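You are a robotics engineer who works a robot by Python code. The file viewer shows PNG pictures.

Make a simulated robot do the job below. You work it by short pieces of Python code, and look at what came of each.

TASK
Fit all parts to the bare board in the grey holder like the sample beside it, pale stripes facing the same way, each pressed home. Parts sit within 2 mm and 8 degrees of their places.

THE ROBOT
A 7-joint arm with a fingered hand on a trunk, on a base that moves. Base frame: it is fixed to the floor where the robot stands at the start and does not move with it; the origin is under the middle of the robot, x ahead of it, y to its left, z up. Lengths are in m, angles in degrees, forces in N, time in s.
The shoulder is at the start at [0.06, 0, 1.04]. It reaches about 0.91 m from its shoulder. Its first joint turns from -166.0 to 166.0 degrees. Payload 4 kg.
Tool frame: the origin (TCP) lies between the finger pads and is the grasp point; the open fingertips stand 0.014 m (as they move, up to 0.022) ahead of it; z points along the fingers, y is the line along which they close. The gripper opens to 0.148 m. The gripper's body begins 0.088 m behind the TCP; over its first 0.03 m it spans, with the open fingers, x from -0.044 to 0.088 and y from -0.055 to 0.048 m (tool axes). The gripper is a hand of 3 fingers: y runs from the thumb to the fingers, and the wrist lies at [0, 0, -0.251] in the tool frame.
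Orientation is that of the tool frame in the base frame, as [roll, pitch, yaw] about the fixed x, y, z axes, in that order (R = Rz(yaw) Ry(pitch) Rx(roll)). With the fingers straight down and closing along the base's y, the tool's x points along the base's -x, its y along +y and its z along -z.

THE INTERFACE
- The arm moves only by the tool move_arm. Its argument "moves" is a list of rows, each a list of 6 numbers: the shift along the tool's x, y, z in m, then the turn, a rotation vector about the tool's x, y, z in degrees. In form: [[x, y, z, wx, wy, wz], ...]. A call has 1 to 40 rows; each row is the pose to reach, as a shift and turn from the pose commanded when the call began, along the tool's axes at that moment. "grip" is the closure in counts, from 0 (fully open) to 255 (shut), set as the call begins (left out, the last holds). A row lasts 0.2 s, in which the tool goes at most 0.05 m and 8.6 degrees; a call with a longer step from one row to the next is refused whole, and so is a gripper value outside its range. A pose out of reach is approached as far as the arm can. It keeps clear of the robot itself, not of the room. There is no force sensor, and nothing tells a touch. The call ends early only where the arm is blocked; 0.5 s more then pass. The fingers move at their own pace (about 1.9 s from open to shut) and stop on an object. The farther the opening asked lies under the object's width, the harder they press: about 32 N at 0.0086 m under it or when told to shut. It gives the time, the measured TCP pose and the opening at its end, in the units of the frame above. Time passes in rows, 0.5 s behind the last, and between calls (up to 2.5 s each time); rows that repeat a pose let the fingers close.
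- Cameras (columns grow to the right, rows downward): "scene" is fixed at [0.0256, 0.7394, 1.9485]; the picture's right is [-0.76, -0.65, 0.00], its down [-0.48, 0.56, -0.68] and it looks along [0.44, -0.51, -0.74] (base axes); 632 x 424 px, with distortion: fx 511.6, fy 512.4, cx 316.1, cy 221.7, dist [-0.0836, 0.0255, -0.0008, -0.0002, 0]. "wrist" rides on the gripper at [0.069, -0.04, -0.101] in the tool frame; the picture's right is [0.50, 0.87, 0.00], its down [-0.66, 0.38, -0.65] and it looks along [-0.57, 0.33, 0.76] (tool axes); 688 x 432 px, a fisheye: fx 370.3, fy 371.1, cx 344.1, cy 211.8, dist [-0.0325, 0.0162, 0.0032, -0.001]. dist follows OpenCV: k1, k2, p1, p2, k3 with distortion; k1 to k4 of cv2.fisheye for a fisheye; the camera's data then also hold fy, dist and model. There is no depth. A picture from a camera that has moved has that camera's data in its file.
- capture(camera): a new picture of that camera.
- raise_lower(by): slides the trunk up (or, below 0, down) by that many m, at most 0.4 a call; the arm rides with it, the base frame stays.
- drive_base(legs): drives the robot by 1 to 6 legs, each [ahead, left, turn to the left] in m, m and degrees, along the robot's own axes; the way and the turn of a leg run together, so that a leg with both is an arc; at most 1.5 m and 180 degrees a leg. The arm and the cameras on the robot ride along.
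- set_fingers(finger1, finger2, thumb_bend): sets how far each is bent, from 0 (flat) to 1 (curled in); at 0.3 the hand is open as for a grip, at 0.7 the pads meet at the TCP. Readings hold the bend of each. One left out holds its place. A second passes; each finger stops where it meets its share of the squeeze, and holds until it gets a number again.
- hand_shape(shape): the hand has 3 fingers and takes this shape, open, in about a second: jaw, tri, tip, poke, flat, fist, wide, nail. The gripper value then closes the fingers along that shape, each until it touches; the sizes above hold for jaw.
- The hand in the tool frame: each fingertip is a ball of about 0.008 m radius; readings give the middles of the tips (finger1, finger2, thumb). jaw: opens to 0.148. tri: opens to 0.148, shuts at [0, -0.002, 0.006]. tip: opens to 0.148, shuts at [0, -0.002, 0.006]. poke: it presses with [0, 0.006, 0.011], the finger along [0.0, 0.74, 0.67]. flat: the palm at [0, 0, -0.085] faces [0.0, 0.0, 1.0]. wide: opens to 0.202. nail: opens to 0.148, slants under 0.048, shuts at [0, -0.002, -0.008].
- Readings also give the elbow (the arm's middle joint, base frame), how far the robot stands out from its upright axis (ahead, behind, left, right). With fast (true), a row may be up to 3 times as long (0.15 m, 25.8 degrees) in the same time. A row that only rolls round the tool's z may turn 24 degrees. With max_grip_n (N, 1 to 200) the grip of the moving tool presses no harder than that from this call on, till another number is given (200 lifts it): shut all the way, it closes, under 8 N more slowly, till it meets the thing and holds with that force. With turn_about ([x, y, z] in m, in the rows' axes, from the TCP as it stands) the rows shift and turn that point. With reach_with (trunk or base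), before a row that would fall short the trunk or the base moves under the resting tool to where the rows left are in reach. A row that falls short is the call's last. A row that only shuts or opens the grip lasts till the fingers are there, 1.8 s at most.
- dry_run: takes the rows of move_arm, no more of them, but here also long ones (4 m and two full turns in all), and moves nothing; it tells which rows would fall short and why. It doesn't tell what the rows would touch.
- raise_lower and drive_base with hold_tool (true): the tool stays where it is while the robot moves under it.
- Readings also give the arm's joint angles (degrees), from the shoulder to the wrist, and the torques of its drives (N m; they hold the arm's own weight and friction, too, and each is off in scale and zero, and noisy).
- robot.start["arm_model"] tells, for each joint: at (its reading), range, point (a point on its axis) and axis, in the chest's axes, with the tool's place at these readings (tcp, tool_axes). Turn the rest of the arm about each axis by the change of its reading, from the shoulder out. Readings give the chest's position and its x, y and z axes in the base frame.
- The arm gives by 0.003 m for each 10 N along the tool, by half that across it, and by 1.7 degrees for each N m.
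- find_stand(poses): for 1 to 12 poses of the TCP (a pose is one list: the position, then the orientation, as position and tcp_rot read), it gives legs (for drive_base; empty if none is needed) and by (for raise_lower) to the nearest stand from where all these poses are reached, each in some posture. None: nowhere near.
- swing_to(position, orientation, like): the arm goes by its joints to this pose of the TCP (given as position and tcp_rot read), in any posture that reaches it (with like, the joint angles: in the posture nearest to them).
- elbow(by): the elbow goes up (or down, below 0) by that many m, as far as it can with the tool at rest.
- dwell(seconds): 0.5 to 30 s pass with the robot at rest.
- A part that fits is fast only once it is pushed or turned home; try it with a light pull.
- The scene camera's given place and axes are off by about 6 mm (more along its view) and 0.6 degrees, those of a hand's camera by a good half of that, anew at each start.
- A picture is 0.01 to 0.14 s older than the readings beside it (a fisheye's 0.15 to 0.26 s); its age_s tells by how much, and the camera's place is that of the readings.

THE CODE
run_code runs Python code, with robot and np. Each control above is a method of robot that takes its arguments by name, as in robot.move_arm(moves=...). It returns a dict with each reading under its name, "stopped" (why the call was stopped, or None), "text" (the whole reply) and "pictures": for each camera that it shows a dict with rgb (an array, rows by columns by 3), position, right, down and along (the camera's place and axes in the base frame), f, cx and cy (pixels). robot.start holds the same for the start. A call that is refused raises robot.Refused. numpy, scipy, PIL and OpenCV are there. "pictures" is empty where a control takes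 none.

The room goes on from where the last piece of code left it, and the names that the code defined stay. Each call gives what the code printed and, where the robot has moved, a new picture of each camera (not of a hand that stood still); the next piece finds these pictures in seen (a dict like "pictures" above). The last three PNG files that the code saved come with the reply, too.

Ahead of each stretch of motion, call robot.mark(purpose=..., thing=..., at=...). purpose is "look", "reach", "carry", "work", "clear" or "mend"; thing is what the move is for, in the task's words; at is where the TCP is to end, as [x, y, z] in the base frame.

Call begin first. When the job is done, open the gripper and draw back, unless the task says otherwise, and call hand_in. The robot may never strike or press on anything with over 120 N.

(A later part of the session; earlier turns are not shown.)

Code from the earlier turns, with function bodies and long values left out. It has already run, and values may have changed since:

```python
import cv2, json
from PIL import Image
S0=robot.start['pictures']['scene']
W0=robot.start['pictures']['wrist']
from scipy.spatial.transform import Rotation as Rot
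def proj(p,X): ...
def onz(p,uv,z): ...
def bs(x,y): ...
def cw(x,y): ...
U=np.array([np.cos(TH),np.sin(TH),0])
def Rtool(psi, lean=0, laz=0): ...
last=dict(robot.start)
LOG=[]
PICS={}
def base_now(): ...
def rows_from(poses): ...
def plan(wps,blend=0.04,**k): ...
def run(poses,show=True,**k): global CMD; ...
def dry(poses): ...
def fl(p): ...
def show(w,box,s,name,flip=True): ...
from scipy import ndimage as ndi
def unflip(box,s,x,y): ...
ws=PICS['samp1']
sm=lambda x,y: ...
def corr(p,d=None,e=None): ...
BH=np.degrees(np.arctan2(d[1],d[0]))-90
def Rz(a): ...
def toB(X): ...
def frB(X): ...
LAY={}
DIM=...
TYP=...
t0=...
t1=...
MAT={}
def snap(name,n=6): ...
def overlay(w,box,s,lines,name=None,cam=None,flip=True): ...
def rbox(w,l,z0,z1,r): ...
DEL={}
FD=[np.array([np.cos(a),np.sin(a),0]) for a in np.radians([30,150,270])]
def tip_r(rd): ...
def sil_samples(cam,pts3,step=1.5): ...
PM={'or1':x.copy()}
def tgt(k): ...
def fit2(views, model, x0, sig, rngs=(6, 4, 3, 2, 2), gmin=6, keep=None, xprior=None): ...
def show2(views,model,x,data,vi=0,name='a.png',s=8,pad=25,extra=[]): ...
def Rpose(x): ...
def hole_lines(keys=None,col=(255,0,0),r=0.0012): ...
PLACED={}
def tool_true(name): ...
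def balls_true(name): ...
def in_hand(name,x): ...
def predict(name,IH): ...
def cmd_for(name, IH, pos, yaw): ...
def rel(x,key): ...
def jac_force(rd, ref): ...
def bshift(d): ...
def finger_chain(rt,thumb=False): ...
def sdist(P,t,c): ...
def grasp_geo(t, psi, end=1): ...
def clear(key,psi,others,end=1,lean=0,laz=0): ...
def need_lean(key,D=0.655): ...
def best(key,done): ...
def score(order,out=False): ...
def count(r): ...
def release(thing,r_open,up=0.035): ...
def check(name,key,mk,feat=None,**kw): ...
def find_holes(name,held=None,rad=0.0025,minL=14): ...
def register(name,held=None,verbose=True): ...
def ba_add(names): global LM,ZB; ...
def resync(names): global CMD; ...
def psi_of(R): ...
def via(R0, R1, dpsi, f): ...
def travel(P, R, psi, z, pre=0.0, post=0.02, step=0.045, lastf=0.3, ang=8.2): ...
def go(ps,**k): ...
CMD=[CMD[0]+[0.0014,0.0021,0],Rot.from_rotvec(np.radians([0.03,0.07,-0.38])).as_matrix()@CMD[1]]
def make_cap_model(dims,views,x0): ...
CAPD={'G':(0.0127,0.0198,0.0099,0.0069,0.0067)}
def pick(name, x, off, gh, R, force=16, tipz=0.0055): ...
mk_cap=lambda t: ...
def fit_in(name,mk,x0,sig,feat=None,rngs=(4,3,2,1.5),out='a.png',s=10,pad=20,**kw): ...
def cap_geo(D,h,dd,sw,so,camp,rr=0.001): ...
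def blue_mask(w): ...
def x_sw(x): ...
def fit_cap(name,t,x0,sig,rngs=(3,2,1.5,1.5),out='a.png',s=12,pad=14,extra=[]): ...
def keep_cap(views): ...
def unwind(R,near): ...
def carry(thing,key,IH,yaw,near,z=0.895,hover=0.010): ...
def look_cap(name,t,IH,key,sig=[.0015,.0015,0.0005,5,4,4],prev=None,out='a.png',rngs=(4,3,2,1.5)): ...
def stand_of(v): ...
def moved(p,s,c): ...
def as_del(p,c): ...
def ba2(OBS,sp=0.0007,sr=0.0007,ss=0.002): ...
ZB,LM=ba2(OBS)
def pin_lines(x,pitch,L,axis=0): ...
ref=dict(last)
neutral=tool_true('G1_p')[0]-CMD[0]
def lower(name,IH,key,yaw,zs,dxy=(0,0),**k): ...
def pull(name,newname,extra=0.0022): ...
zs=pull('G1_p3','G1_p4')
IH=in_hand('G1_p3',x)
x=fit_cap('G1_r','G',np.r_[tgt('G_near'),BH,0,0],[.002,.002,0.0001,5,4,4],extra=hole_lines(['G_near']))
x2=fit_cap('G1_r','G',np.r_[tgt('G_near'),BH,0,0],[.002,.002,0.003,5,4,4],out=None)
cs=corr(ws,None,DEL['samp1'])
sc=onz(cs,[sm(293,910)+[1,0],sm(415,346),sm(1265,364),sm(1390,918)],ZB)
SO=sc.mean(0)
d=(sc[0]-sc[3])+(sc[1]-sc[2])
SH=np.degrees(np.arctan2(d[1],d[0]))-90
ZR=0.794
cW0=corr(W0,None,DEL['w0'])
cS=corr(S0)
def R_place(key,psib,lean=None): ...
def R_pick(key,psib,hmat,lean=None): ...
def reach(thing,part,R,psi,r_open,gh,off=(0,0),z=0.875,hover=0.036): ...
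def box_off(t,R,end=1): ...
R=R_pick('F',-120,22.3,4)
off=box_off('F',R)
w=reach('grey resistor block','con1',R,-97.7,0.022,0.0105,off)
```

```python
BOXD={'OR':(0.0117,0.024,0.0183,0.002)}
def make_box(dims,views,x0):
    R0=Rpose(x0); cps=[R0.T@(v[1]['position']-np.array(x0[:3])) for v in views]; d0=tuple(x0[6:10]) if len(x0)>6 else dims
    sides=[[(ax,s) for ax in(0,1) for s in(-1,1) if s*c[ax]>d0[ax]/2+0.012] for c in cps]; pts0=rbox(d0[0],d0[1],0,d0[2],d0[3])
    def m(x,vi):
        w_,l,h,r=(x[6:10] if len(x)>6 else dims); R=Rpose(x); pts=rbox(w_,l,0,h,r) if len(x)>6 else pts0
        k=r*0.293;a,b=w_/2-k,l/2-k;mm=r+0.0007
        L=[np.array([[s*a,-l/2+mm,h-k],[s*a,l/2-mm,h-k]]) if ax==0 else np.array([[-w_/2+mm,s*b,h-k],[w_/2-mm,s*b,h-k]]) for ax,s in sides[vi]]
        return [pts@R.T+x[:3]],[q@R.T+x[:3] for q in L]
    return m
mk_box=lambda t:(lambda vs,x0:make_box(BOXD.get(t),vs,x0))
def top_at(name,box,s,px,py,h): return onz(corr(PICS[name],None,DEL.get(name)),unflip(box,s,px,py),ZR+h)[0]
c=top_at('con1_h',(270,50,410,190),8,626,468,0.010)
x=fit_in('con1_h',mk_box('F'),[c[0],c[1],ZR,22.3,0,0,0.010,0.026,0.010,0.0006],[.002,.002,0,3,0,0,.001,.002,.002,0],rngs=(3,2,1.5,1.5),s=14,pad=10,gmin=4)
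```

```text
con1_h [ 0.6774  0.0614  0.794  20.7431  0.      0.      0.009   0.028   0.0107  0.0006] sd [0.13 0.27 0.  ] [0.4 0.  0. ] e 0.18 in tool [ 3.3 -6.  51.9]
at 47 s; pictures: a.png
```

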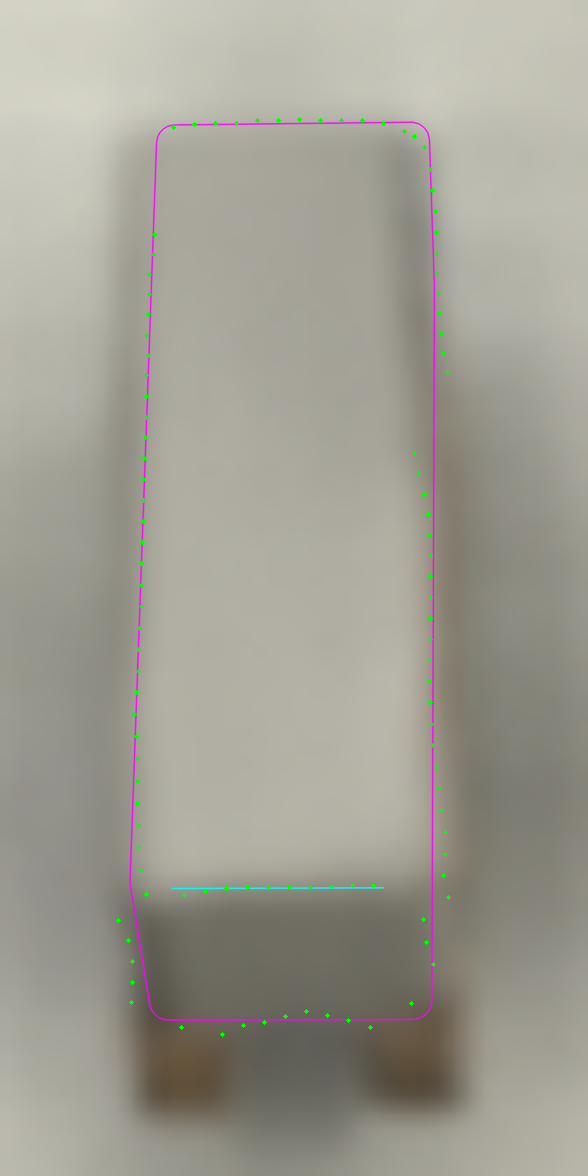

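```python
BOXD['F']=(0.0099,0.028,0.0107,0.001); DIM['F']=('b',0.010,0.028,0.011)
xm=np.r_[x[:3],22.3,0,0]; R=R_pick('F',-120,22.3,4)
w=pick('con1_h',xm,box_off('F',R),0.0098,R)
xg=fit_in('con1_g',mk_box('F'),xm,[.002,.002,0.0007,2,0,0],out='b.png',rngs=(4,3,2,1.5),gmin=4)
IH=in_hand('con1_g',xg); x=fit_in('con1_c',mk_box('F'),predict('con1_c',IH),[.002,.002,0.001,4,4,4],gmin=4)
```

```text
correction mm [  0.5  -2.  -36.8]
con1_g cam in cmd frame [ 0.0679 -0.0412 -0.0998]
t 49.6 pos [0.6788, 0.0553, 0.8104] rot [176.4, -1.4, 82.8] gap 0.009 stopped None 
  q [-64.8, 57.6, -47.3, 82.6, 44.5, 56.2, 38.2] base [0.3292, -0.4364, 22.5] chest [0.3271, -0.4383, 1.0405]
con1_c cam in cmd frame [ 0.0687 -0.0417 -0.0998]
[[0.0102, 0.007, 0.0053], [-0.0091, 0.0044, 0.0054], [-0.0009, -0.0099, 0.0052]]
con1_g [ 0.6772  0.0625  0.7933 22.387   0.      0.    ] sd [0.13 0.22 0.35] [0.3 0.  0. ] e 0.17 in tool [ 7.2 -4.9 15.3]
con1_c [ 0.6797  0.0622  0.7875 25.559   4.7048 -0.5181] sd [0.47 0.54 1.32] [1.2 1.1 1. ] e 0.17 in tool [ 6.  -2.3 21.1]
at 50 s; pictures: scene, wrist, b.png, a.png
```

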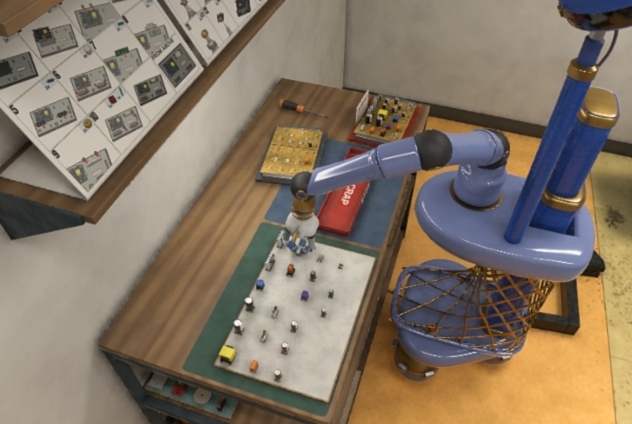

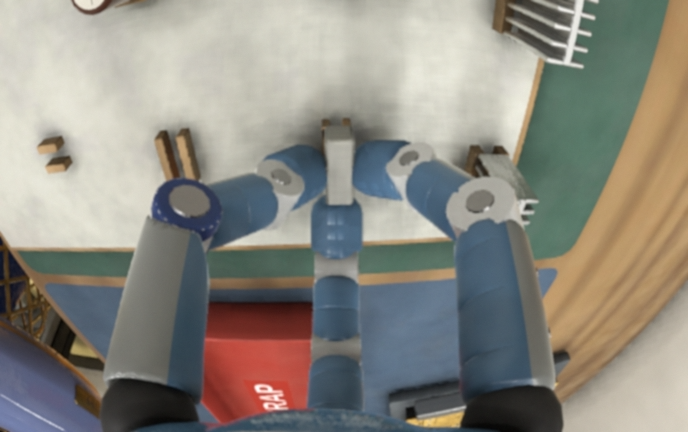

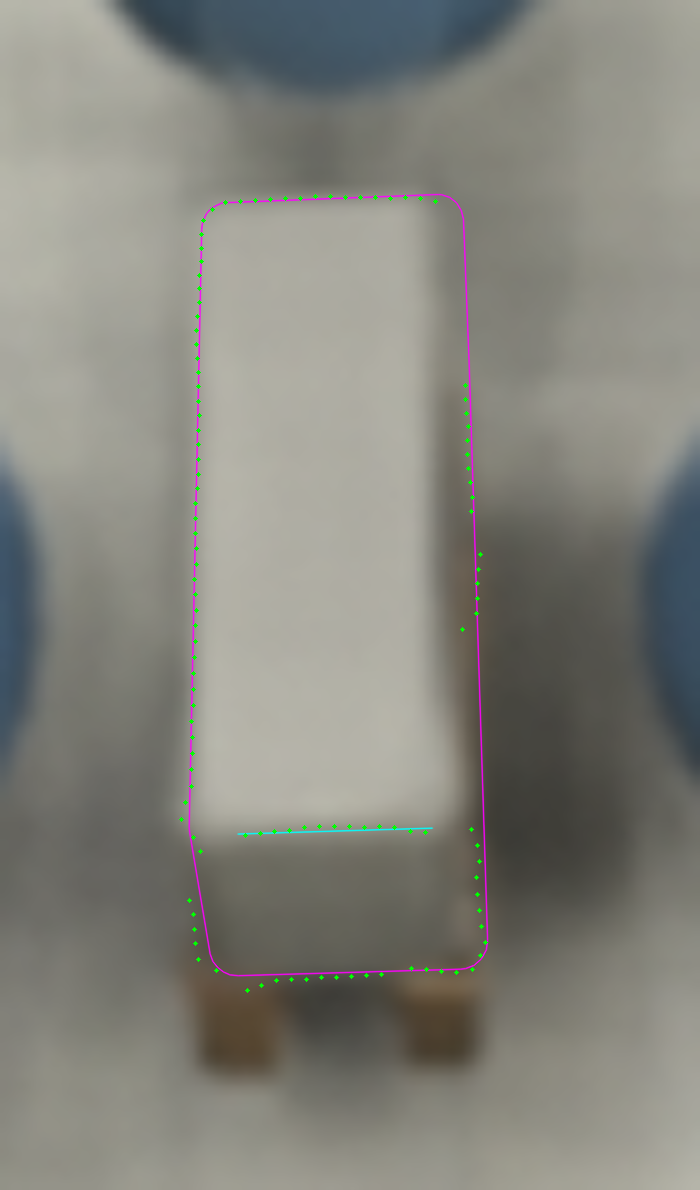

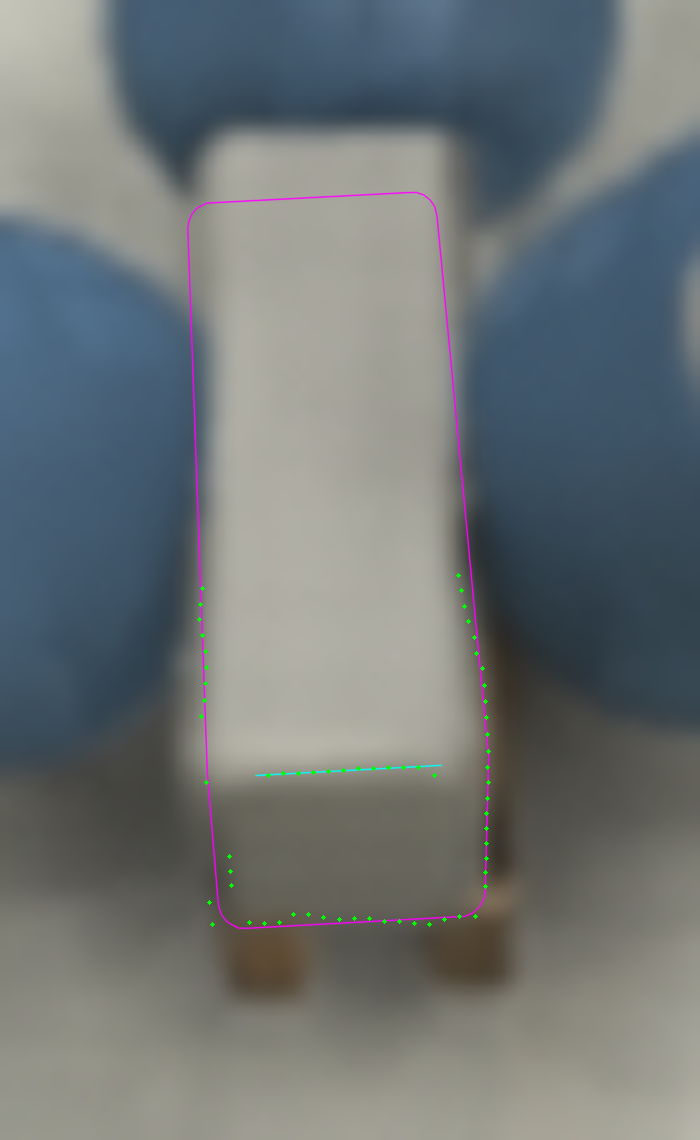

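```python
def occluded_part(cam,X,balls):
    o=cam['position']; d=X-o; L=np.linalg.norm(d,axis=1); d=d/L[:,None]; e=balls[:,:3]-o
    tc=d@e.T; dist=np.sqrt(np.maximum((e*e).sum(1)[None]-tc*tc,0))
    return ((dist<balls[:,3]+0.0005)&(tc<L[:,None]+0.002)).any(1)
def keep_box(views,balls,use_blue=True):
    ms=[blue_mask(v[0]) for v in views]
    def k(X,n,x,vi,pi):
        q=proj(views[vi][1],X); ok=~occluded_part(views[vi][1],X,balls)
        if use_blue:
            i=np.clip(np.round(q-n*(2.0 if pi==0 else 0)).astype(int),0,[687,431]); ok&=~ms[vi][i[:,1],i[:,0]]
        return ok
    return k
def coarse(vs,m,x0,keep,rng=0.003,feat=None):
    # best image shift of the model by mean edge strength
    w,cam=vs[0][:2]; img=cv2.GaussianBlur(w['rgb'].astype(np.float32),(0,0),0.9); gx=cv2.Sobel(img,cv2.CV_32F,1,0,ksize=3)/8; gy=cv2.Sobel(img,cv2.CV_32F,0,1,ksize=3)/8
    pcs,lns=m(np.array(x0,float),0); Q=[];N=[]
    for pi,p in enumerate(pcs+lns):
        if pi<len(pcs): A,B,t,n=sil_samples(cam,p); X=p[A]+t[:,None]*(p[B]-p[A])
        else:
            X=np.vstack([np.linspace(a,b,max(2,int(np.linalg.norm(np.diff(proj(cam,[a,b]),axis=0))/1.5))) for a,b in zip(p[:-1],p[1:])]); e=np.gradient(proj(cam,X),axis=0); n=np.c_[e[:,1],-e[:,0]]; n/=np.linalg.norm(n,axis=1)[:,None]+1e-9
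        ok=keep(X,n,np.array(x0,float),0,pi); Q.append(proj(cam,X)[ok]); N.append(n[ok])
    Q=np.vstack(Q);N=np.vstack(N); D=np.linalg.norm(np.array(x0[:3])-cam['position']); R_=int(rng/D*370); best=(-1,0,0)
    for dy in np.arange(-R_,R_+.1,1.):
        for dx in np.arange(-R_,R_+.1,1.):
            i=np.clip(np.round(Q+[dx,dy]).astype(int),0,[687,431]); g=np.linalg.norm(gx[i[:,1],i[:,0]]*N[:,:1]+gy[i[:,1],i[:,0]]*N[:,1:],axis=1)
            sc=np.minimum(g,18).mean()*np.exp(-0.12*(dx*dx+dy*dy)/R_**2)
            if sc>best[0]: best=(sc,dx,dy)
    x=np.array(x0,float); x[:3]=onz(cam,proj(cam,x[:3])[0]+best[1:],x[2])[0]; return x
def fit_in(name,mk,x0,sig,feat=None,rngs=(3,2,1.5,1.5),out='a.png',s=10,pad=20,search=0.003,blue=True,extra=[],keepf=None,**kw):
    w=PICS[name]; cam=corr(w,None,DEL.get(name)); vs=[(w,cam,None,feat)]; m=mk(vs,x0); k0=keep_box(vs,balls_true(name),blue)
    keep=k0 if keepf is None else (lambda X,n,x,vi,pi:k0(X,n,x,vi,pi)&keepf(X,n,x,vi,pi))
    if search: x0=coarse(vs,m,x0,keep,search)
    x,sd,data,e=fit2(vs,m,x0,sig,rngs=rngs,keep=keep,**kw)
    IH=in_hand(name,x); print(name,x,'sd',(sd[:3]*1e3).round(2),sd[3:6].round(1),'e %.2f'%e,'in tool',(IH[0]*1e3).round(1))
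    if out: show2(vs,m,x,data,name=out,s=s,pad=pad,extra=extra)
    return x
x0=predict('con1_c',IH); x0[2]+=0.0008
x=fit_in('con1_c',mk_box('F'),x0,[.002,.002,0.0007,4,4,4],gmin=4)
```

```text
con1_c [ 0.6773  0.0654  0.796  21.865   1.1339 -0.8217] sd [0.22 0.36 0.49] [0.4 0.5 0.8] e 0.16 in tool [ 9.  -4.6 12.5]
at 50 s; pictures: a.png
```

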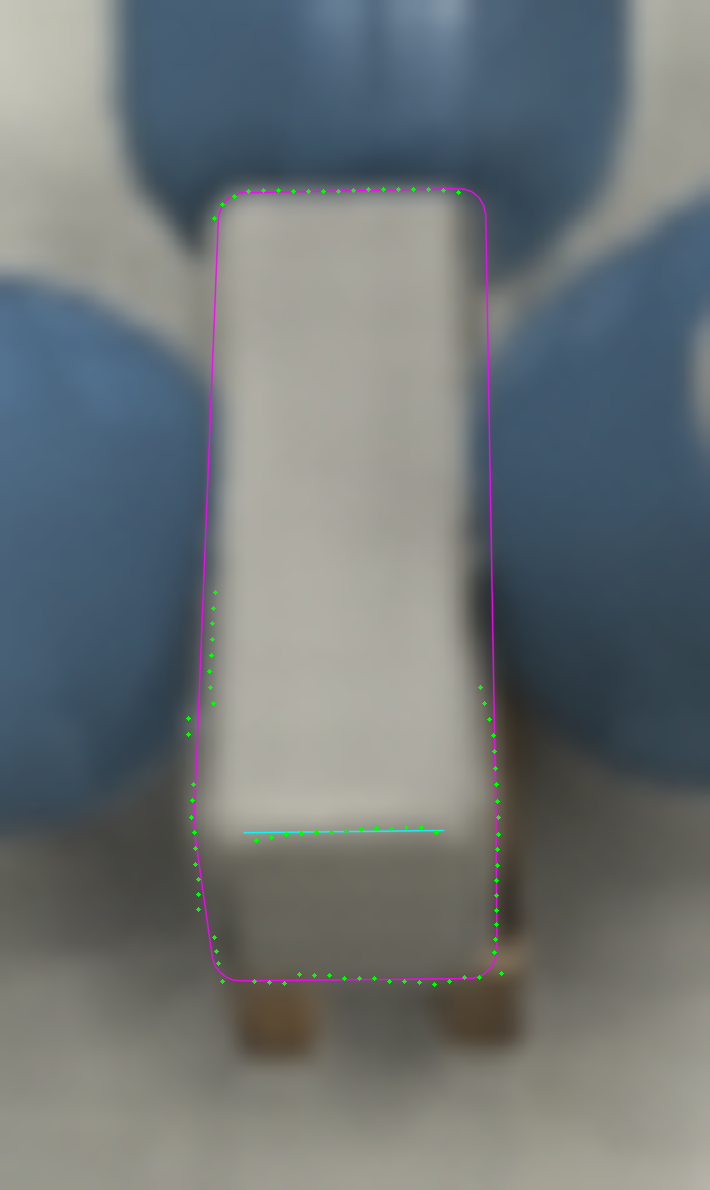

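```python
GAM=[2.2]
def edge_search(w,q,n,rng,feat=None):
    img=255*(w['rgb'].astype(np.float32)/255)**GAM[0]; ts=np.arange(-rng-2,rng+2.01,0.25)
    P=(q[:,None]+ts[None,:,None]*n[:,None]).astype(np.float32); tg=np.c_[-n[:,1],n[:,0]].astype(np.float32)
    pr=sum(cv2.remap(img,P[...,0]+k*tg[:,0:1],P[...,1]+k*tg[:,1:2],cv2.INTER_CUBIC) for k in(-0.7,0,0.7))/3
    lv=np.clip(pr[:,abs(ts)<=2.5].mean((1,2))/255,0.01,1); pr=pr/(GAM[0]*lv**(1-1/GAM[0]))[:,None,None]
    if feat is None: g=np.linalg.norm(ndi.gaussian_filter1d(pr,2.0,axis=1,order=1),axis=2)*4
    else: g=np.clip(-ndi.gaussian_filter1d(feat(pr),2.0,axis=1,order=1)*4,0,None)
    sc=g*np.exp(-0.5*(ts/(rng*0.9))**2)*(abs(ts)<=rng); j=sc.argmax(1); r=np.arange(len(q))
    for _ in range(6):
        j=np.clip(j,1,len(ts)-2); j=j+(g[r,j+1]>g[r,j])-(g[r,j-1]>g[r,j])
    j=np.clip(j,1,len(ts)-2); a,b,c=g[r,j-1],g[r,j],g[r,j+1]; off=ts[j]+0.25*np.clip((a-c)/(2*(a-2*b+c)-1e-9),-1,1)
    return off,b*(abs(off)<=rng)
for g in (1.0,2.2):
    GAM[0]=g; print('gamma',g)
    fit_in('or1_g',mk_box('OR'),[*PM['or1'][:2],ZR,22.3,0,0,0.012,0.024,0.018,0.002],[.002,.002,0,3,0,0,.001,.001,.001,0],out=None)
    fit_in('or1_h',mk_box('OR'),[*PM['or1'][:2],ZR,22.3,0,0,0.012,0.024,0.018,0.002],[.002,.002,0,3,0,0,.001,.001,.001,0],out=None)
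    register('or1_r',verbose=False)
    fit_in('or1_r',mk_box('OR'),[*tgt('OR_near'),BH,0,0,0.012,0.024,0.018,0.002],[.002,.002,0,3,1,1,.001,.001,.001,0],out=None,search=0,rngs=(2,1.5,1.5))
    fit_cap('G1_r','G',[*tgt('G_near'),BH,0,0,*CAPD['G']],[.002,.002,0,5,1,1,0,.001,.001,.001,.001],out=None)
    fit_cap('G1_g','G',[*LM['t_G1'][:2],ZR,21,0,0,*CAPD['G']],[.002,.002,0,5,0,0,0,.001,.001,.001,.001],out=None)
    xg=fit_in('con1_g',mk_box('F'),[*xm,*BOXD['F']],[.002,.002,0,2,0,0,0,.001,.001,0],out=None,gmin=4)
    xx=fit_in('con1_c',mk_box('F'),[*x,*xg[6:]],[.002,.002,0.002,4,4,4,0,0,0,0],gmin=4,out=None)
```

```text
gamma 1.0
or1_g [ 0.617   0.0405  0.794  22.1024  0.      0.      0.0118  0.0238  0.0184  0.002 ] sd [0.09 0.09 0.  ] [0.2 0.  0. ] e 0.11 in tool [ 1.1 -5.4 16.9]
or1_h [ 0.617   0.0403  0.794  22.1565  0.      0.      0.0118  0.0237  0.018   0.002 ] sd [0.12 0.13 0.  ] [0.4 0.  0. ] e 0.14 in tool [ 0.3 -6.6 68. ]
or1_r [ 0.9087 -0.2324  0.808  31.6404  0.1012  3.159   0.0122  0.024   0.0172  0.002 ] sd [0.15 0.17 0.  ] [0.4 0.8 1.4] e 0.21 in tool [ 0.8 -1.2 51.6]
G1_r [ 0.9571 -0.3034  0.808  30.4325 -1.4795 -0.2731  0.0123  0.0202  0.01    0.0068  0.0068] sd [0.1  0.12 0.  ] [0.6 0.6 0.9] e 0.10 in tool [-2.3 -1.1 47.1] top [-2.3 -1.1 27.1]
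G1_g [ 0.5541  0.0244  0.794  20.9987  0.      0.      0.0123  0.0201  0.0101  0.0068  0.0069] sd [0.08 0.05 0.  ] [0.6 0.  0. ] e 0.17 in tool [-0.  -0.2 19.2] top [-0.1 -0.2 -0.8]
con1_g [ 0.6769  0.063   0.794  22.3887  0.      0.      0.0099  0.0277  0.011   0.001 ] sd [0.07 0.11 0.  ] [0.3 0.  0. ] e 0.16 in tool [ 7.8 -5.2 14.6]
con1_c [ 0.6772  0.0654  0.7959 21.7648  0.552  -1.0543  0.0099  0.0277  0.011   0.001 ] sd [0.21 0.34 0.46] [0.5 0.5 0.7] e 0.15 in tool [ 9.  -4.6 12.6]
gamma 2.2
or1_g [ 0.6172  0.0404  0.794  21.6457  0.      0.      0.0118  0.0241  0.0182  0.002 ] sd [0.07 0.08 0.  ] [0.2 0.  0. ] e 0.15 in tool [ 0.8 -5.3 16.9]
or1_h [ 0.6173  0.04    0.794  22.1763  0.      0.      0.0121  0.0241  0.0174  0.002 ] sd [0.11 0.12 0.  ] [0.3 0.  0. ] e 0.12 in tool [-0.1 -6.4 68. ]
or1_r [ 0.9091 -0.2321  0.808  29.6499 -0.0963  0.3802  0.0115  0.0238  0.0178  0.002 ] sd [0.16 0.15 0.  ] [0.5 0.7 0.7] e 0.22 in tool [ 1.1 -0.8 51.6]
G1_r [ 0.957  -0.3035  0.808  30.4895 -1.605  -0.0819  0.0123  0.0203  0.0096  0.0064  0.0068] sd [0.1  0.12 0.  ] [0.7 0.6 0.9] e 0.09 in tool [-2.2 -1.2 47.1] top [-2.3 -1.1 27.1]
G1_g [ 0.5539  0.0244  0.794  21.0577  0.      0.      0.0123  0.0204  0.0097  0.0065  0.0068] sd [0.1  0.05 0.  ] [0.6 0.  0. ] e 0.14 in tool [ 0.1 -0.3 19.2] top [ 0.1 -0.3 -0.8]
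con1_g [ 0.6768  0.063   0.794  22.6349  0.      0.      0.0099  0.0275  0.0111  0.001 ] sd [0.07 0.1  0.  ] [0.3 0.  0. ] e 0.13 in tool [ 7.8 -5.3 14.6]
con1_c [ 0.678   0.0656  0.7955 24.533   0.7382 -1.3771  0.0099  0.0275  0.0111  0.001 ] sd [0.24 0.45 0.61] [0.3 0.6 0.9] e 0.16 in tool [ 9.2 -3.9 13. ]
at 50 s; pictures: none, as the robot has not moved
```

```python
BOXD['OR']=(0.0119,0.0241,0.018,0.002); BOXD['F']=(0.0099,0.0276,0.011,0.001); CAPD['G']=(0.0123,0.0203,0.00965,0.00645,0.0068)
x=(x+xx[:6])/2; x[2]-=0.0003; IH=in_hand('con1_c',x)
r=carry('grey resistor block','F',IH,BH,-90,z=0.872)
def look_box(name,t,IH,key,mk=None,sig=[.0015,.0015,0.0005,4,4,4],out='a.png',**kw):
    w=snap(name); DEL[name]=np.zeros(6); register(name,(t,predict(name,IH))); x0=predict(name,IH)
    print('pred',rel(x0,key),' tool-cmd mm',((tool_true(name)[0]-CMD[0])*1e3).round(2))
    x=fit_in(name,mk or mk_box(t),x0,sig,out=out,extra=hole_lines([key]),**kw); print('fit ',rel(x,key)); print('tips',np.round(np.array(tip_r(last))*1e3,1),[t_[2] for t_ in last['fingertips']],'tq',last['joint torques']); return x
x=look_box('con1_p','F',IH,'F',gmin=4)
```

```text
13 every row is in reach
fingertips at the last pose, as now bent (base frame): [[1.001, -0.127, 0.827], [0.999, -0.147, 0.827], [0.984, -0.138, 0.826]]
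t 52.7 pos [0.9941, -0.138, 0.8314] rot [177.3, -0.1, 90.9] gap 0.0098 stopped None 
  q [-9.9, 77.3, -41.2, 24.1, 39.6, 81.7, 16.0] base [0.3292, -0.4364, 22.5] chest [0.3269, -0.4384, 1.0389]
con1_p cam in cmd frame [ 0.0694 -0.0397 -0.1004]
con1_p holes 6 med px 0.13 max 0.60 del [-0.63 -1.05 -0.17  1.31  0.24 -1.76]
pred off mm [0.06 0.93 9.38] yaw 0.0 tilt [-0.2  0.2]  tool-cmd mm [-0.41  0.9  -0.58]
con1_p [ 0.9897 -0.1288  0.8172 33.2288 -4.6025 -2.7231] sd [0.2  0.24 0.36] [0.4 0.6 0.9] e 0.26 in tool [ 9.1 -4.3 13.3]
fit  off mm [0.04 0.9  9.18] yaw 1.9 tilt [-5.3  0.1]
tips [12.7 10.3  9.9] [0.0046, 0.0045, 0.0052] tq [-0.61, -22.6, -2.21, -4.97, 0.03, -0.1, -0.02]
at 53 s; pictures: scene, wrist, a.png
```

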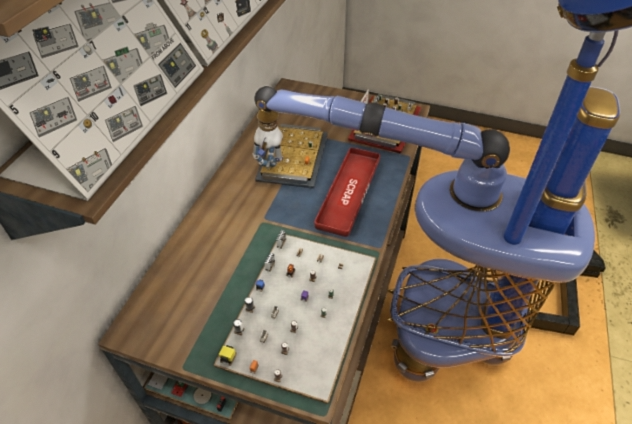

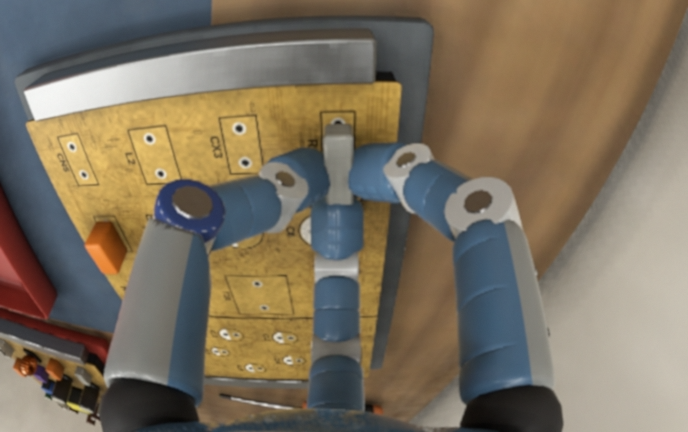

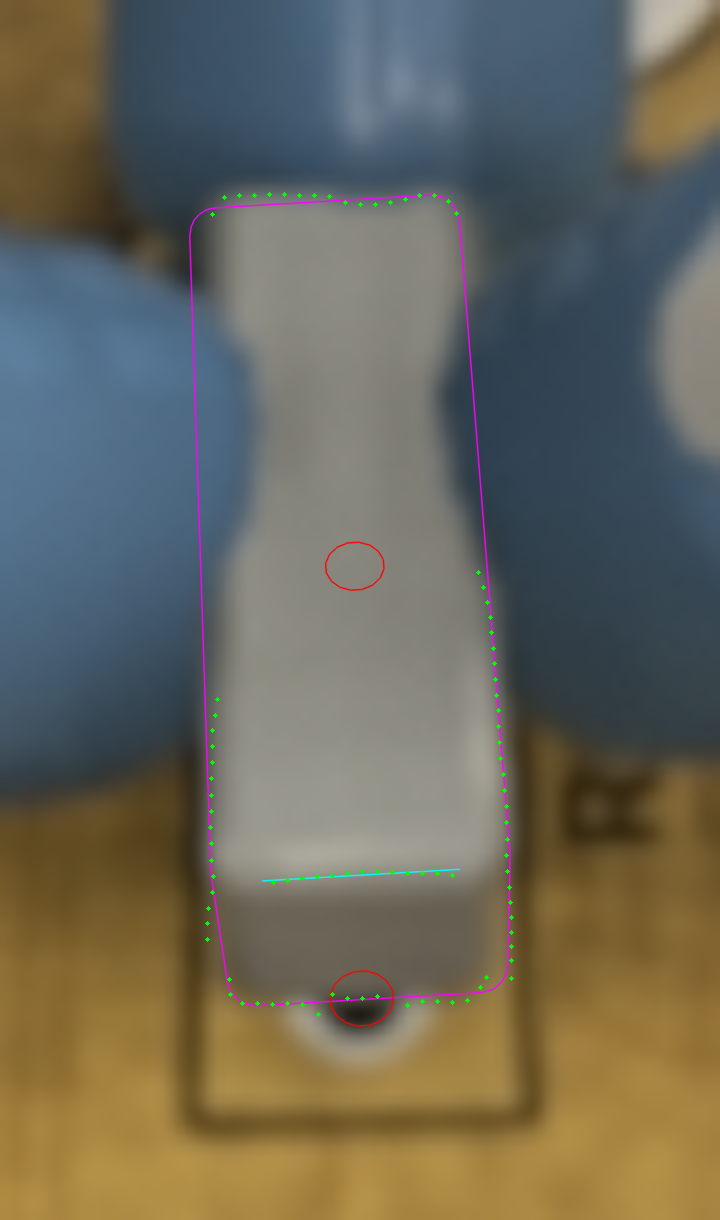

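```python
def keep_box(views,balls,use_blue=True):
    ms=[blue_mask(v[0]) for v in views]; b2=balls.copy(); b2[:,3]-=0.002
    def k(X,n,x,vi,pi):
        q=proj(views[vi][1],X); ok=~occluded_part(views[vi][1],X,b2 if use_blue else balls)
        if use_blue:
            t=np.c_[-n[:,1],n[:,0]]
            for s in(-3,0,3):
                i=np.clip(np.round(q-n*(3.0 if pi==0 else 0)+s*t).astype(int),0,[687,431]); ok&=~ms[vi][i[:,1],i[:,0]]
        return ok
    return k
x0=x.copy(); x0[3]-=1.7; x0[:3]+=Rz(BH)@[-0.0003,0,0]
x=fit_in('con1_p',mk_box('F'),x0,[.0015,.0015,0.0005,4,4,4],extra=hole_lines(['F']),gmin=4,search=0); print(rel(x,'F'))
```

```text
con1_p [ 0.9904 -0.1283  0.8174 33.806  -2.1517 -7.0714] sd [0.17 0.23 0.35] [0.3 0.5 0.6] e 0.22 in tool [ 9.6 -3.5 13.1]
off mm [0.93 0.96 9.42] yaw 2.5 tilt [-5.5 -4.9]
at 53 s; pictures: a.png
```

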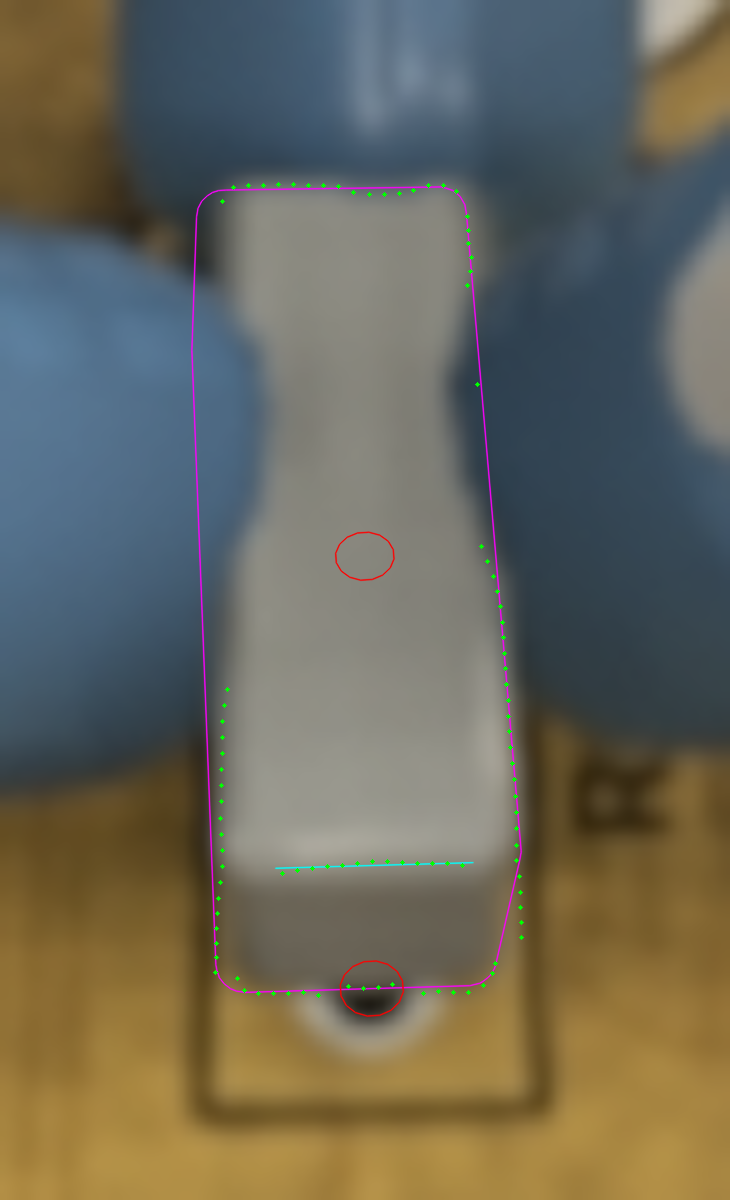

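```python
def from_rel(key,d,yaw,tilt):
    t=Rz(BH)@[tilt[0],tilt[1],0]; return np.r_[frB(np.r_[LAY[key],0]+np.array(d)*1e-3)[0],BH+yaw,t[:2]]
x=from_rel('F',[0.25,0.85,9.2],1.5,[-5,-2.5])
IH=in_hand('con1_p',x); ref=dict(last); neutral=tool_true('con1_p')[0]-CMD[0]
P,R=cmd_for('con1_p',IH,tgt('F'),BH); ps=plan([(P+[0,0,0.007],R)],step=0.004,ang=3,first=0.7,lastf=0.7)+[(P+[0,0,z*1e-3],R) for z in(4.5,3,2)]; dry(ps)
r=run(ps); Pseat,Rseat=P,R
x=look_box('con1_p2','F',IH,'F',gmin=4,search=0.001); print('defl',((tool_true('con1_p2')[0]-CMD[0]-neutral)*1e3).round(2),jac_force(r,ref))
```

```text
6 would fall short: row 3, 4, 5, 6 (row 3: the arm is stretched; short by 0.003 m and 3.0 degrees; no clear posture reaches the last pose from here; it does with the base 0.1 m ahead and 0.0 to the left; it does with the tool turned by [10.0, -11.0, -1.0] degrees about the base axes; with reach_with the robot looks for a place from which the rows are in reach)
fingertips at the last pose, as now bent (base frame): [[1.0, -0.129, 0.819], [0.999, -0.148, 0.819], [0.984, -0.139, 0.819]]
t 54.0 pos [0.9933, -0.139, 0.8303] rot [179.0, -1.4, 90.5] gap 0.0098 stopped None 
  q [-6.3, 80.3, -40.0, 15.9, 40.5, 86.0, 18.4] base [0.3292, -0.4364, 22.5] chest [0.3269, -0.4384, 1.0389]
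con1_p2 cam in cmd frame [ 0.0728 -0.0484 -0.1041]
con1_p2 holes 6 med px 0.14 max 0.43 del [-0.36 -1.52  1.15  1.59  0.16 -0.67]
pred off mm [-0.79  0.79  8.28] yaw 1.0 tilt [-2.9 -1.7]  tool-cmd mm [-2.01  1.59  6.19]
con1_p2 [ 0.9887 -0.129   0.8169 33.4673 -2.2957 -1.8129] sd [0.25 0.32 0.56] [0.4 0.7 0.9] e 0.37 in tool [ 9.5 -4.4 12.7]
fit  off mm [-0.92  1.33  8.86] yaw 2.2 tilt [-2.9 -0.4]
tips [12.7 10.3  9.9] [0.0046, 0.0045, 0.0052] tq [0.07, -22.28, -1.38, -4.66, -0.06, -0.04, 0.0]
defl [-1.59  0.7   6.77] [-0.1503 -0.4815 -0.5011]
at 54 s; pictures: scene, wrist, a.png
```

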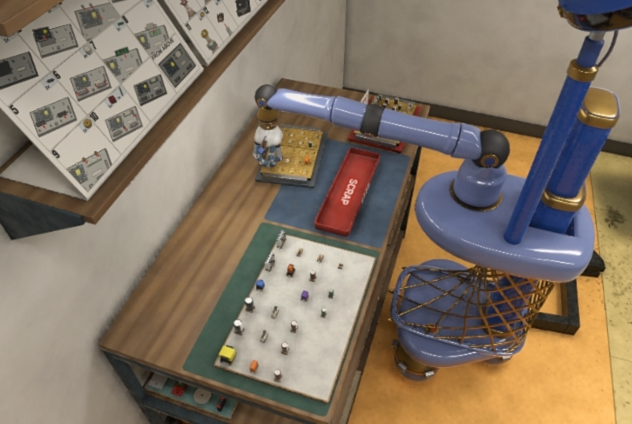

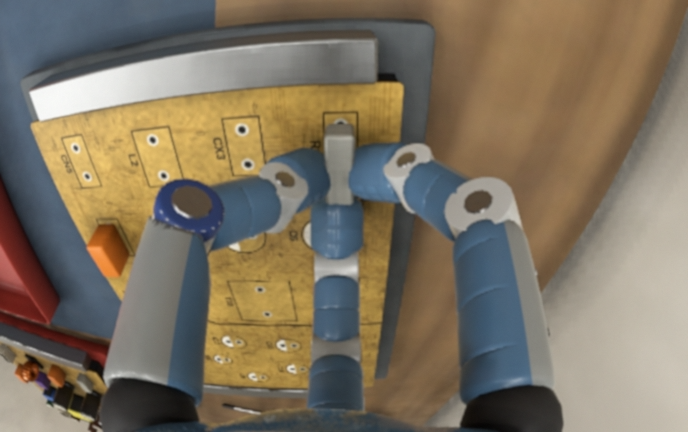

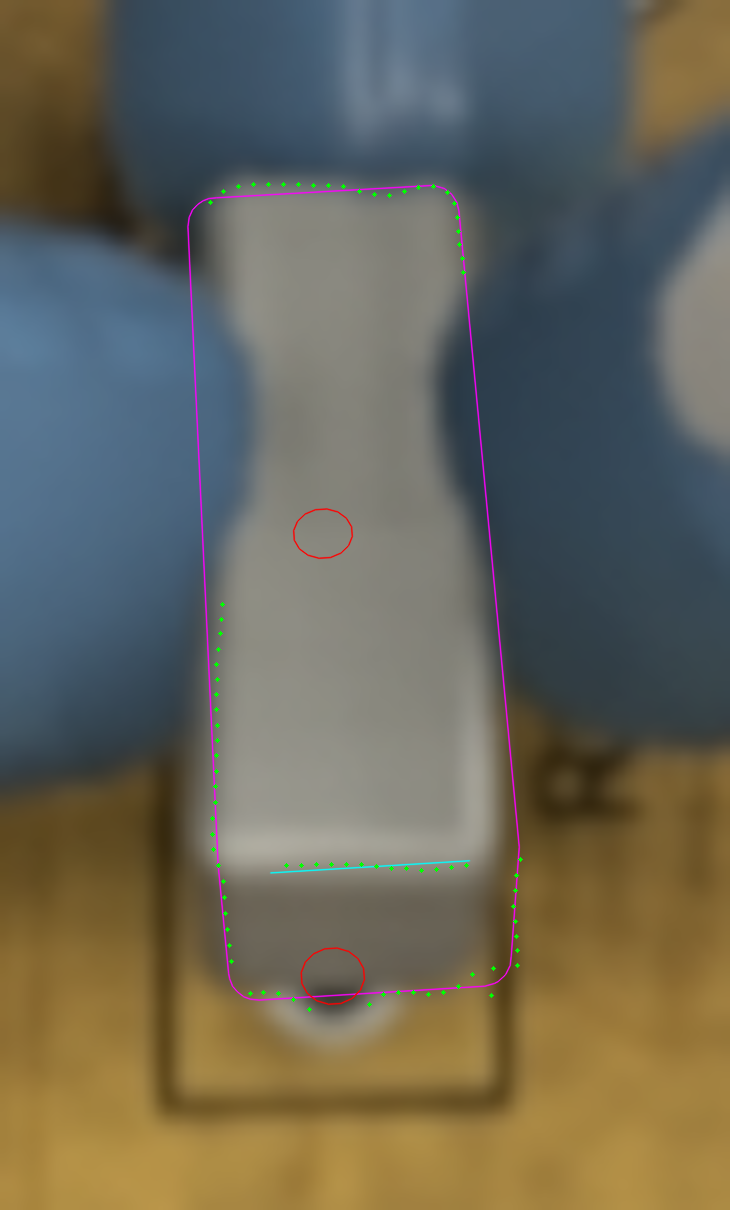

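```python
import re
print(r['text'][:300])
def tips_dry(row):
    t=robot.dry_run(moves=[[float(v) for v in row]])['text']; return np.array(json.loads(t[t.rindex('[['):]))
def read_cmd(verbose=True):
    # commanded pose from dry runs (nothing moves)
    tips=np.array(last['fingertips']).mean(0); rng=np.random.default_rng(1); D=rng.normal(size=(14,3)); D*=(rng.uniform(0.3,0.9,14)/np.linalg.norm(D,axis=1))[:,None]; D=np.r_[D,-D*0.9]
    Y=np.array([tips_dry([*d,0,0,0]).mean(0) for d in D]); Xc=D+tips
    R=Rot.align_vectors(Y-Y.mean(0),Xc-Xc.mean(0))[0].as_matrix(); p=Y.mean(0)-R@Xc.mean(0)
    if verbose: print('cmd',p,'res',np.abs(Y-Xc@R.T-p).max().round(4),'vs CMD mm',((p-CMD[0])*1e3).round(2),np.degrees(Rot.from_matrix(R@CMD[1].T).as_rotvec()).round(2))
    return [p,R]
C=read_cmd(); pt,Rt=tool_true('con1_p2'); print((pt-C[0])*1e3,np.degrees(Rot.from_matrix(Rt@C[1].T).as_rotvec()), (ps[2][0]-C[0])*1e3)
Image.fromarray(np.hstack([overlay(PICS[n],(310,110,370,215),8,[],None) for n in('con1_c','con1_p','con1_p2')])).save('a.png')
```

```text
clock: 54.0
position: [0.9933, -0.139, 0.8303]
tcp_rot: [179.0, -1.4, 90.5]
finger_gap: 0.0098
shape: jaw
bend: [0.68, 0.7, 0.68]
fingertips: [[0.011, 0.0064, 0.0046], [-0.0087, 0.0056, 0.0045], [-0.0009, -0.0099, 0.0052]]
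joint angles: [-6.3, 80.3, -40.0, 15.9, 40.5, 86.0, 18.4]
joint torques: [0.0
cmd [ 0.9921 -0.1392  0.8303] res 0.0005 vs CMD mm [-2.87  1.22  7.1 ] [-1.84 -2.76  1.02]
[ 0.8643  0.3695 -0.9132] [-0.0908 -0.1621 -0.0112] [ 2.8712 -1.2239 -2.1037]
at 54 s; pictures: scene, wrist, a.png
```

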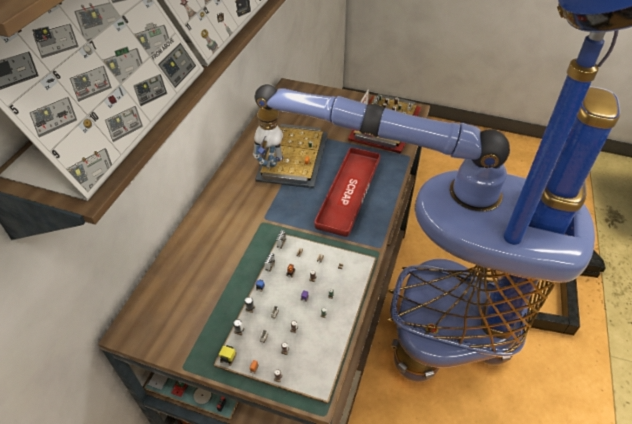

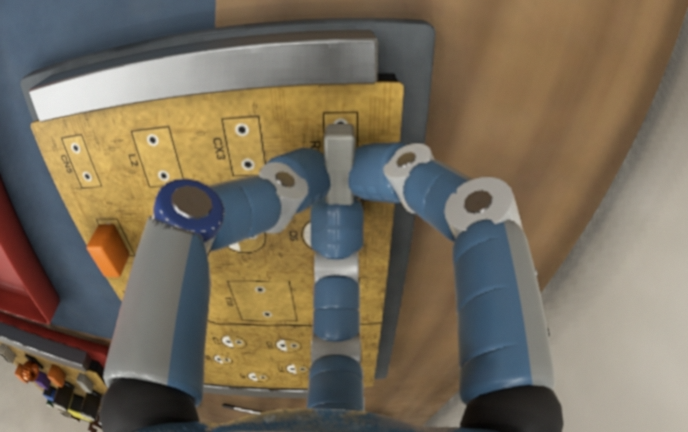

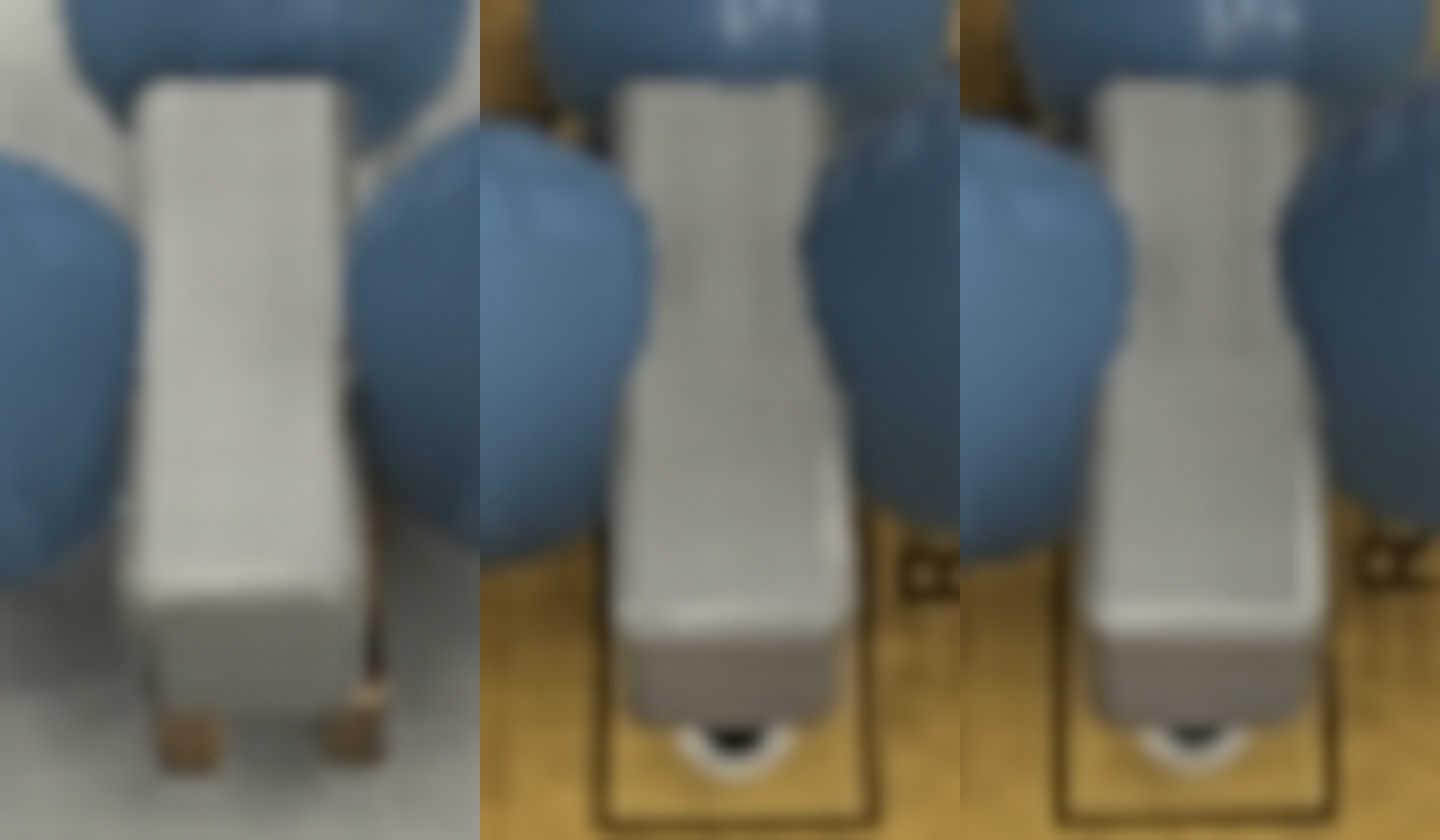

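```python
CMD=C; PICS['con1_p2']['cmd']=[C[0].copy(),C[1].copy()]
f_b=lambda pr:pr[...,2]*1.3
def keep_nofar(X,n,x,vi,pi): return np.ones(len(X),bool)
x0=predict('con1_p2',IH); x0[3]-=1.0
def fit_grey(name,x0,sig,out='a.png',key='F',t='F'):
    return fit_in(name,mk_box(t),x0,sig,feat=lambda pr:pr[...,2]*0.9+0.6*pr[...,1]-0.55*pr[...,0],extra=hole_lines([key]),gmin=4,search=0,rngs=(2.5,2,1.5),out=out)
x=fit_grey('con1_p2',x0,[.0015,.0015,0.0004,4,2,2]); print(rel(x,'F'))
pt,Rt=tool_true('con1_p2'); print('tool axis in board axes',Rz(BH).T@Rt[:,2]*57.3,'psi',psi_of(Rt)-BH)
def shoulder():
    x_,y_,h=base_now(); return np.array([x_,y_,last['chest position'][2]])+Rz(h)@[0.06,0,0]
def wristD(P,R): return np.linalg.norm(P-0.251*R[:,2]-shoulder())
print(wristD(*CMD),wristD(*PICS['con1_p']['cmd']))
```

```text
con1_p2 [ 0.9916 -0.1335  0.8068 30.6929 -1.7311 -2.9374] sd [0.33 0.45 0.91] [0.6 1.  1.1] e 0.19 in tool [ 4.7 -1.8 22.7]
off mm [-0.83 -4.09 -1.2 ] yaw -0.6 tilt [-3.  -1.6]
tool axis in board axes [  1.6465   0.7799 -57.271 ] psi -120.87265113276564
0.6645241244050815 0.660822118547427
at 54 s; pictures: a.png
```

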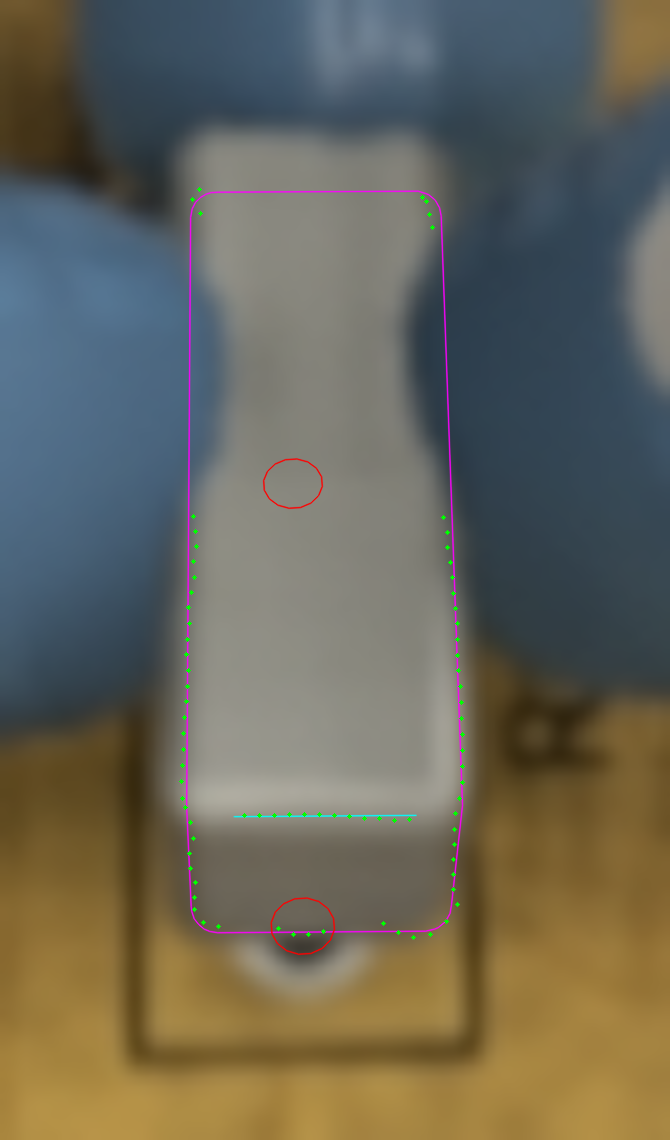

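```python
def slide(name,x,z):
    c=corr(PICS[name],None,DEL.get(name)); x=np.array(x,float); x[:3]=onz(c,proj(c,x[:3])[0],z)[0]; return x
x=slide('con1_p2',x,ZB+0.0085); print(rel(x,'F'))
x=from_rel('F',[toB(x[:3])[0,0]*1e3-LAY['F'][0]*1e3,1.0,8.5],-0.3,[-2.9,-1.6])
IH=in_hand('con1_p2',x); ref=dict(last); neutral=tool_true('con1_p2')[0]-CMD[0]
def seat_cmd(name,IH,key,yaw,Dmax=0.659,dxy=(0,0),level=1.0):
    # command pose for the seated part, tilted about its underside as little as reach allows; and the part's axis
    T=tgt(key)+Rz(BH)@[dxy[0],dxy[1],0]; P,R=cmd_for(name,IH,T,yaw); d=(P-shoulder())*[1,1,0]; d/=np.linalg.norm(d); ax=np.array([d[1],-d[0],0])
    for a in np.arange(0,25,0.1):
        D=Rot.from_rotvec(ax*np.radians(a)).as_matrix(); P2=T+D@(P-T); R2=D@R
        if max(wristD(P2+[0,0,0.008],R2),wristD(P2-[0,0,0.006],R2))<=Dmax: break
    print('part tilt for reach %.1f'%a,'hand lean %.1f'%np.degrees(np.arccos(-R2[2,2]))); return P2,R2,D[:,2]
def ok(ps):
    t=robot.dry_run(moves=rows_from(ps[:40]))['text']; good=t.startswith('every row is in reach')
    if not good: print(t); raise RuntimeError('out of reach')
def dry(ps): ok(ps)
Pseat,Rseat,AX=seat_cmd('con1_p2',IH,'F',BH)
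ps=plan([(Pseat+AX*0.0068,Rseat)],step=0.004,ang=2.5,first=0.8,lastf=0.8)+[(Pseat+AX*z*1e-3,Rseat) for z in(4.5,3,2)]; ok(ps)
r=run(ps)
x=look_box('con1_p3','F',IH,'F',gmin=4,search=0,sig=[.001,.001,.0004,2,2,2],rngs=(2,1.5)); print('defl',((tool_true('con1_p3')[0]-CMD[0]-neutral)*1e3).round(2),jac_force(r,ref))
```

```text
off mm [-0.87  1.72  8.5 ] yaw -0.6 tilt [-3.  -1.6]
part tilt for reach 3.5 hand lean 4.8
t 55.5 pos [0.9935, -0.1405, 0.8253] rot [178.8, -4.8, 90.9] gap 0.0095 stopped None 
  q [-9.2, 76.3, -41.4, 28.3, 44.9, 80.0, 11.8] base [0.3292, -0.4364, 22.5] chest [0.3267, -0.4386, 1.0389]
con1_p3 cam in cmd frame [ 0.0689 -0.0389 -0.1022]
con1_p3 holes 8 med px 0.22 max 0.36 del [-0.99  0.09 -0.09  0.63  0.59 -1.55]
pred off mm [-0.81 -0.    4.39] yaw 0.1 tilt [-0.1 -3.3]  tool-cmd mm [ 0.42 -0.01  1.49]
con1_p3 [ 0.9894 -0.1298  0.8124 31.2912  2.7196 -2.0807] sd [0.13 0.14 0.27] [0.3 0.4 0.5] e 0.20 in tool [ 9.6 -4.3 13. ]
fit  off mm [-0.72  0.27  4.42] yaw 0.0 tilt [ 1.2 -3.2]
tips [12.9 10.3  9.9] [0.0053, 0.0045, 0.0052] tq [-0.28, -18.89, -1.79, -3.39, -0.05, 0.13, -0.03]
defl [-0.44 -0.38  2.4 ] [-0.2672 -0.1766 -4.8116]
at 56 s; pictures: scene, wrist, a.png
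```

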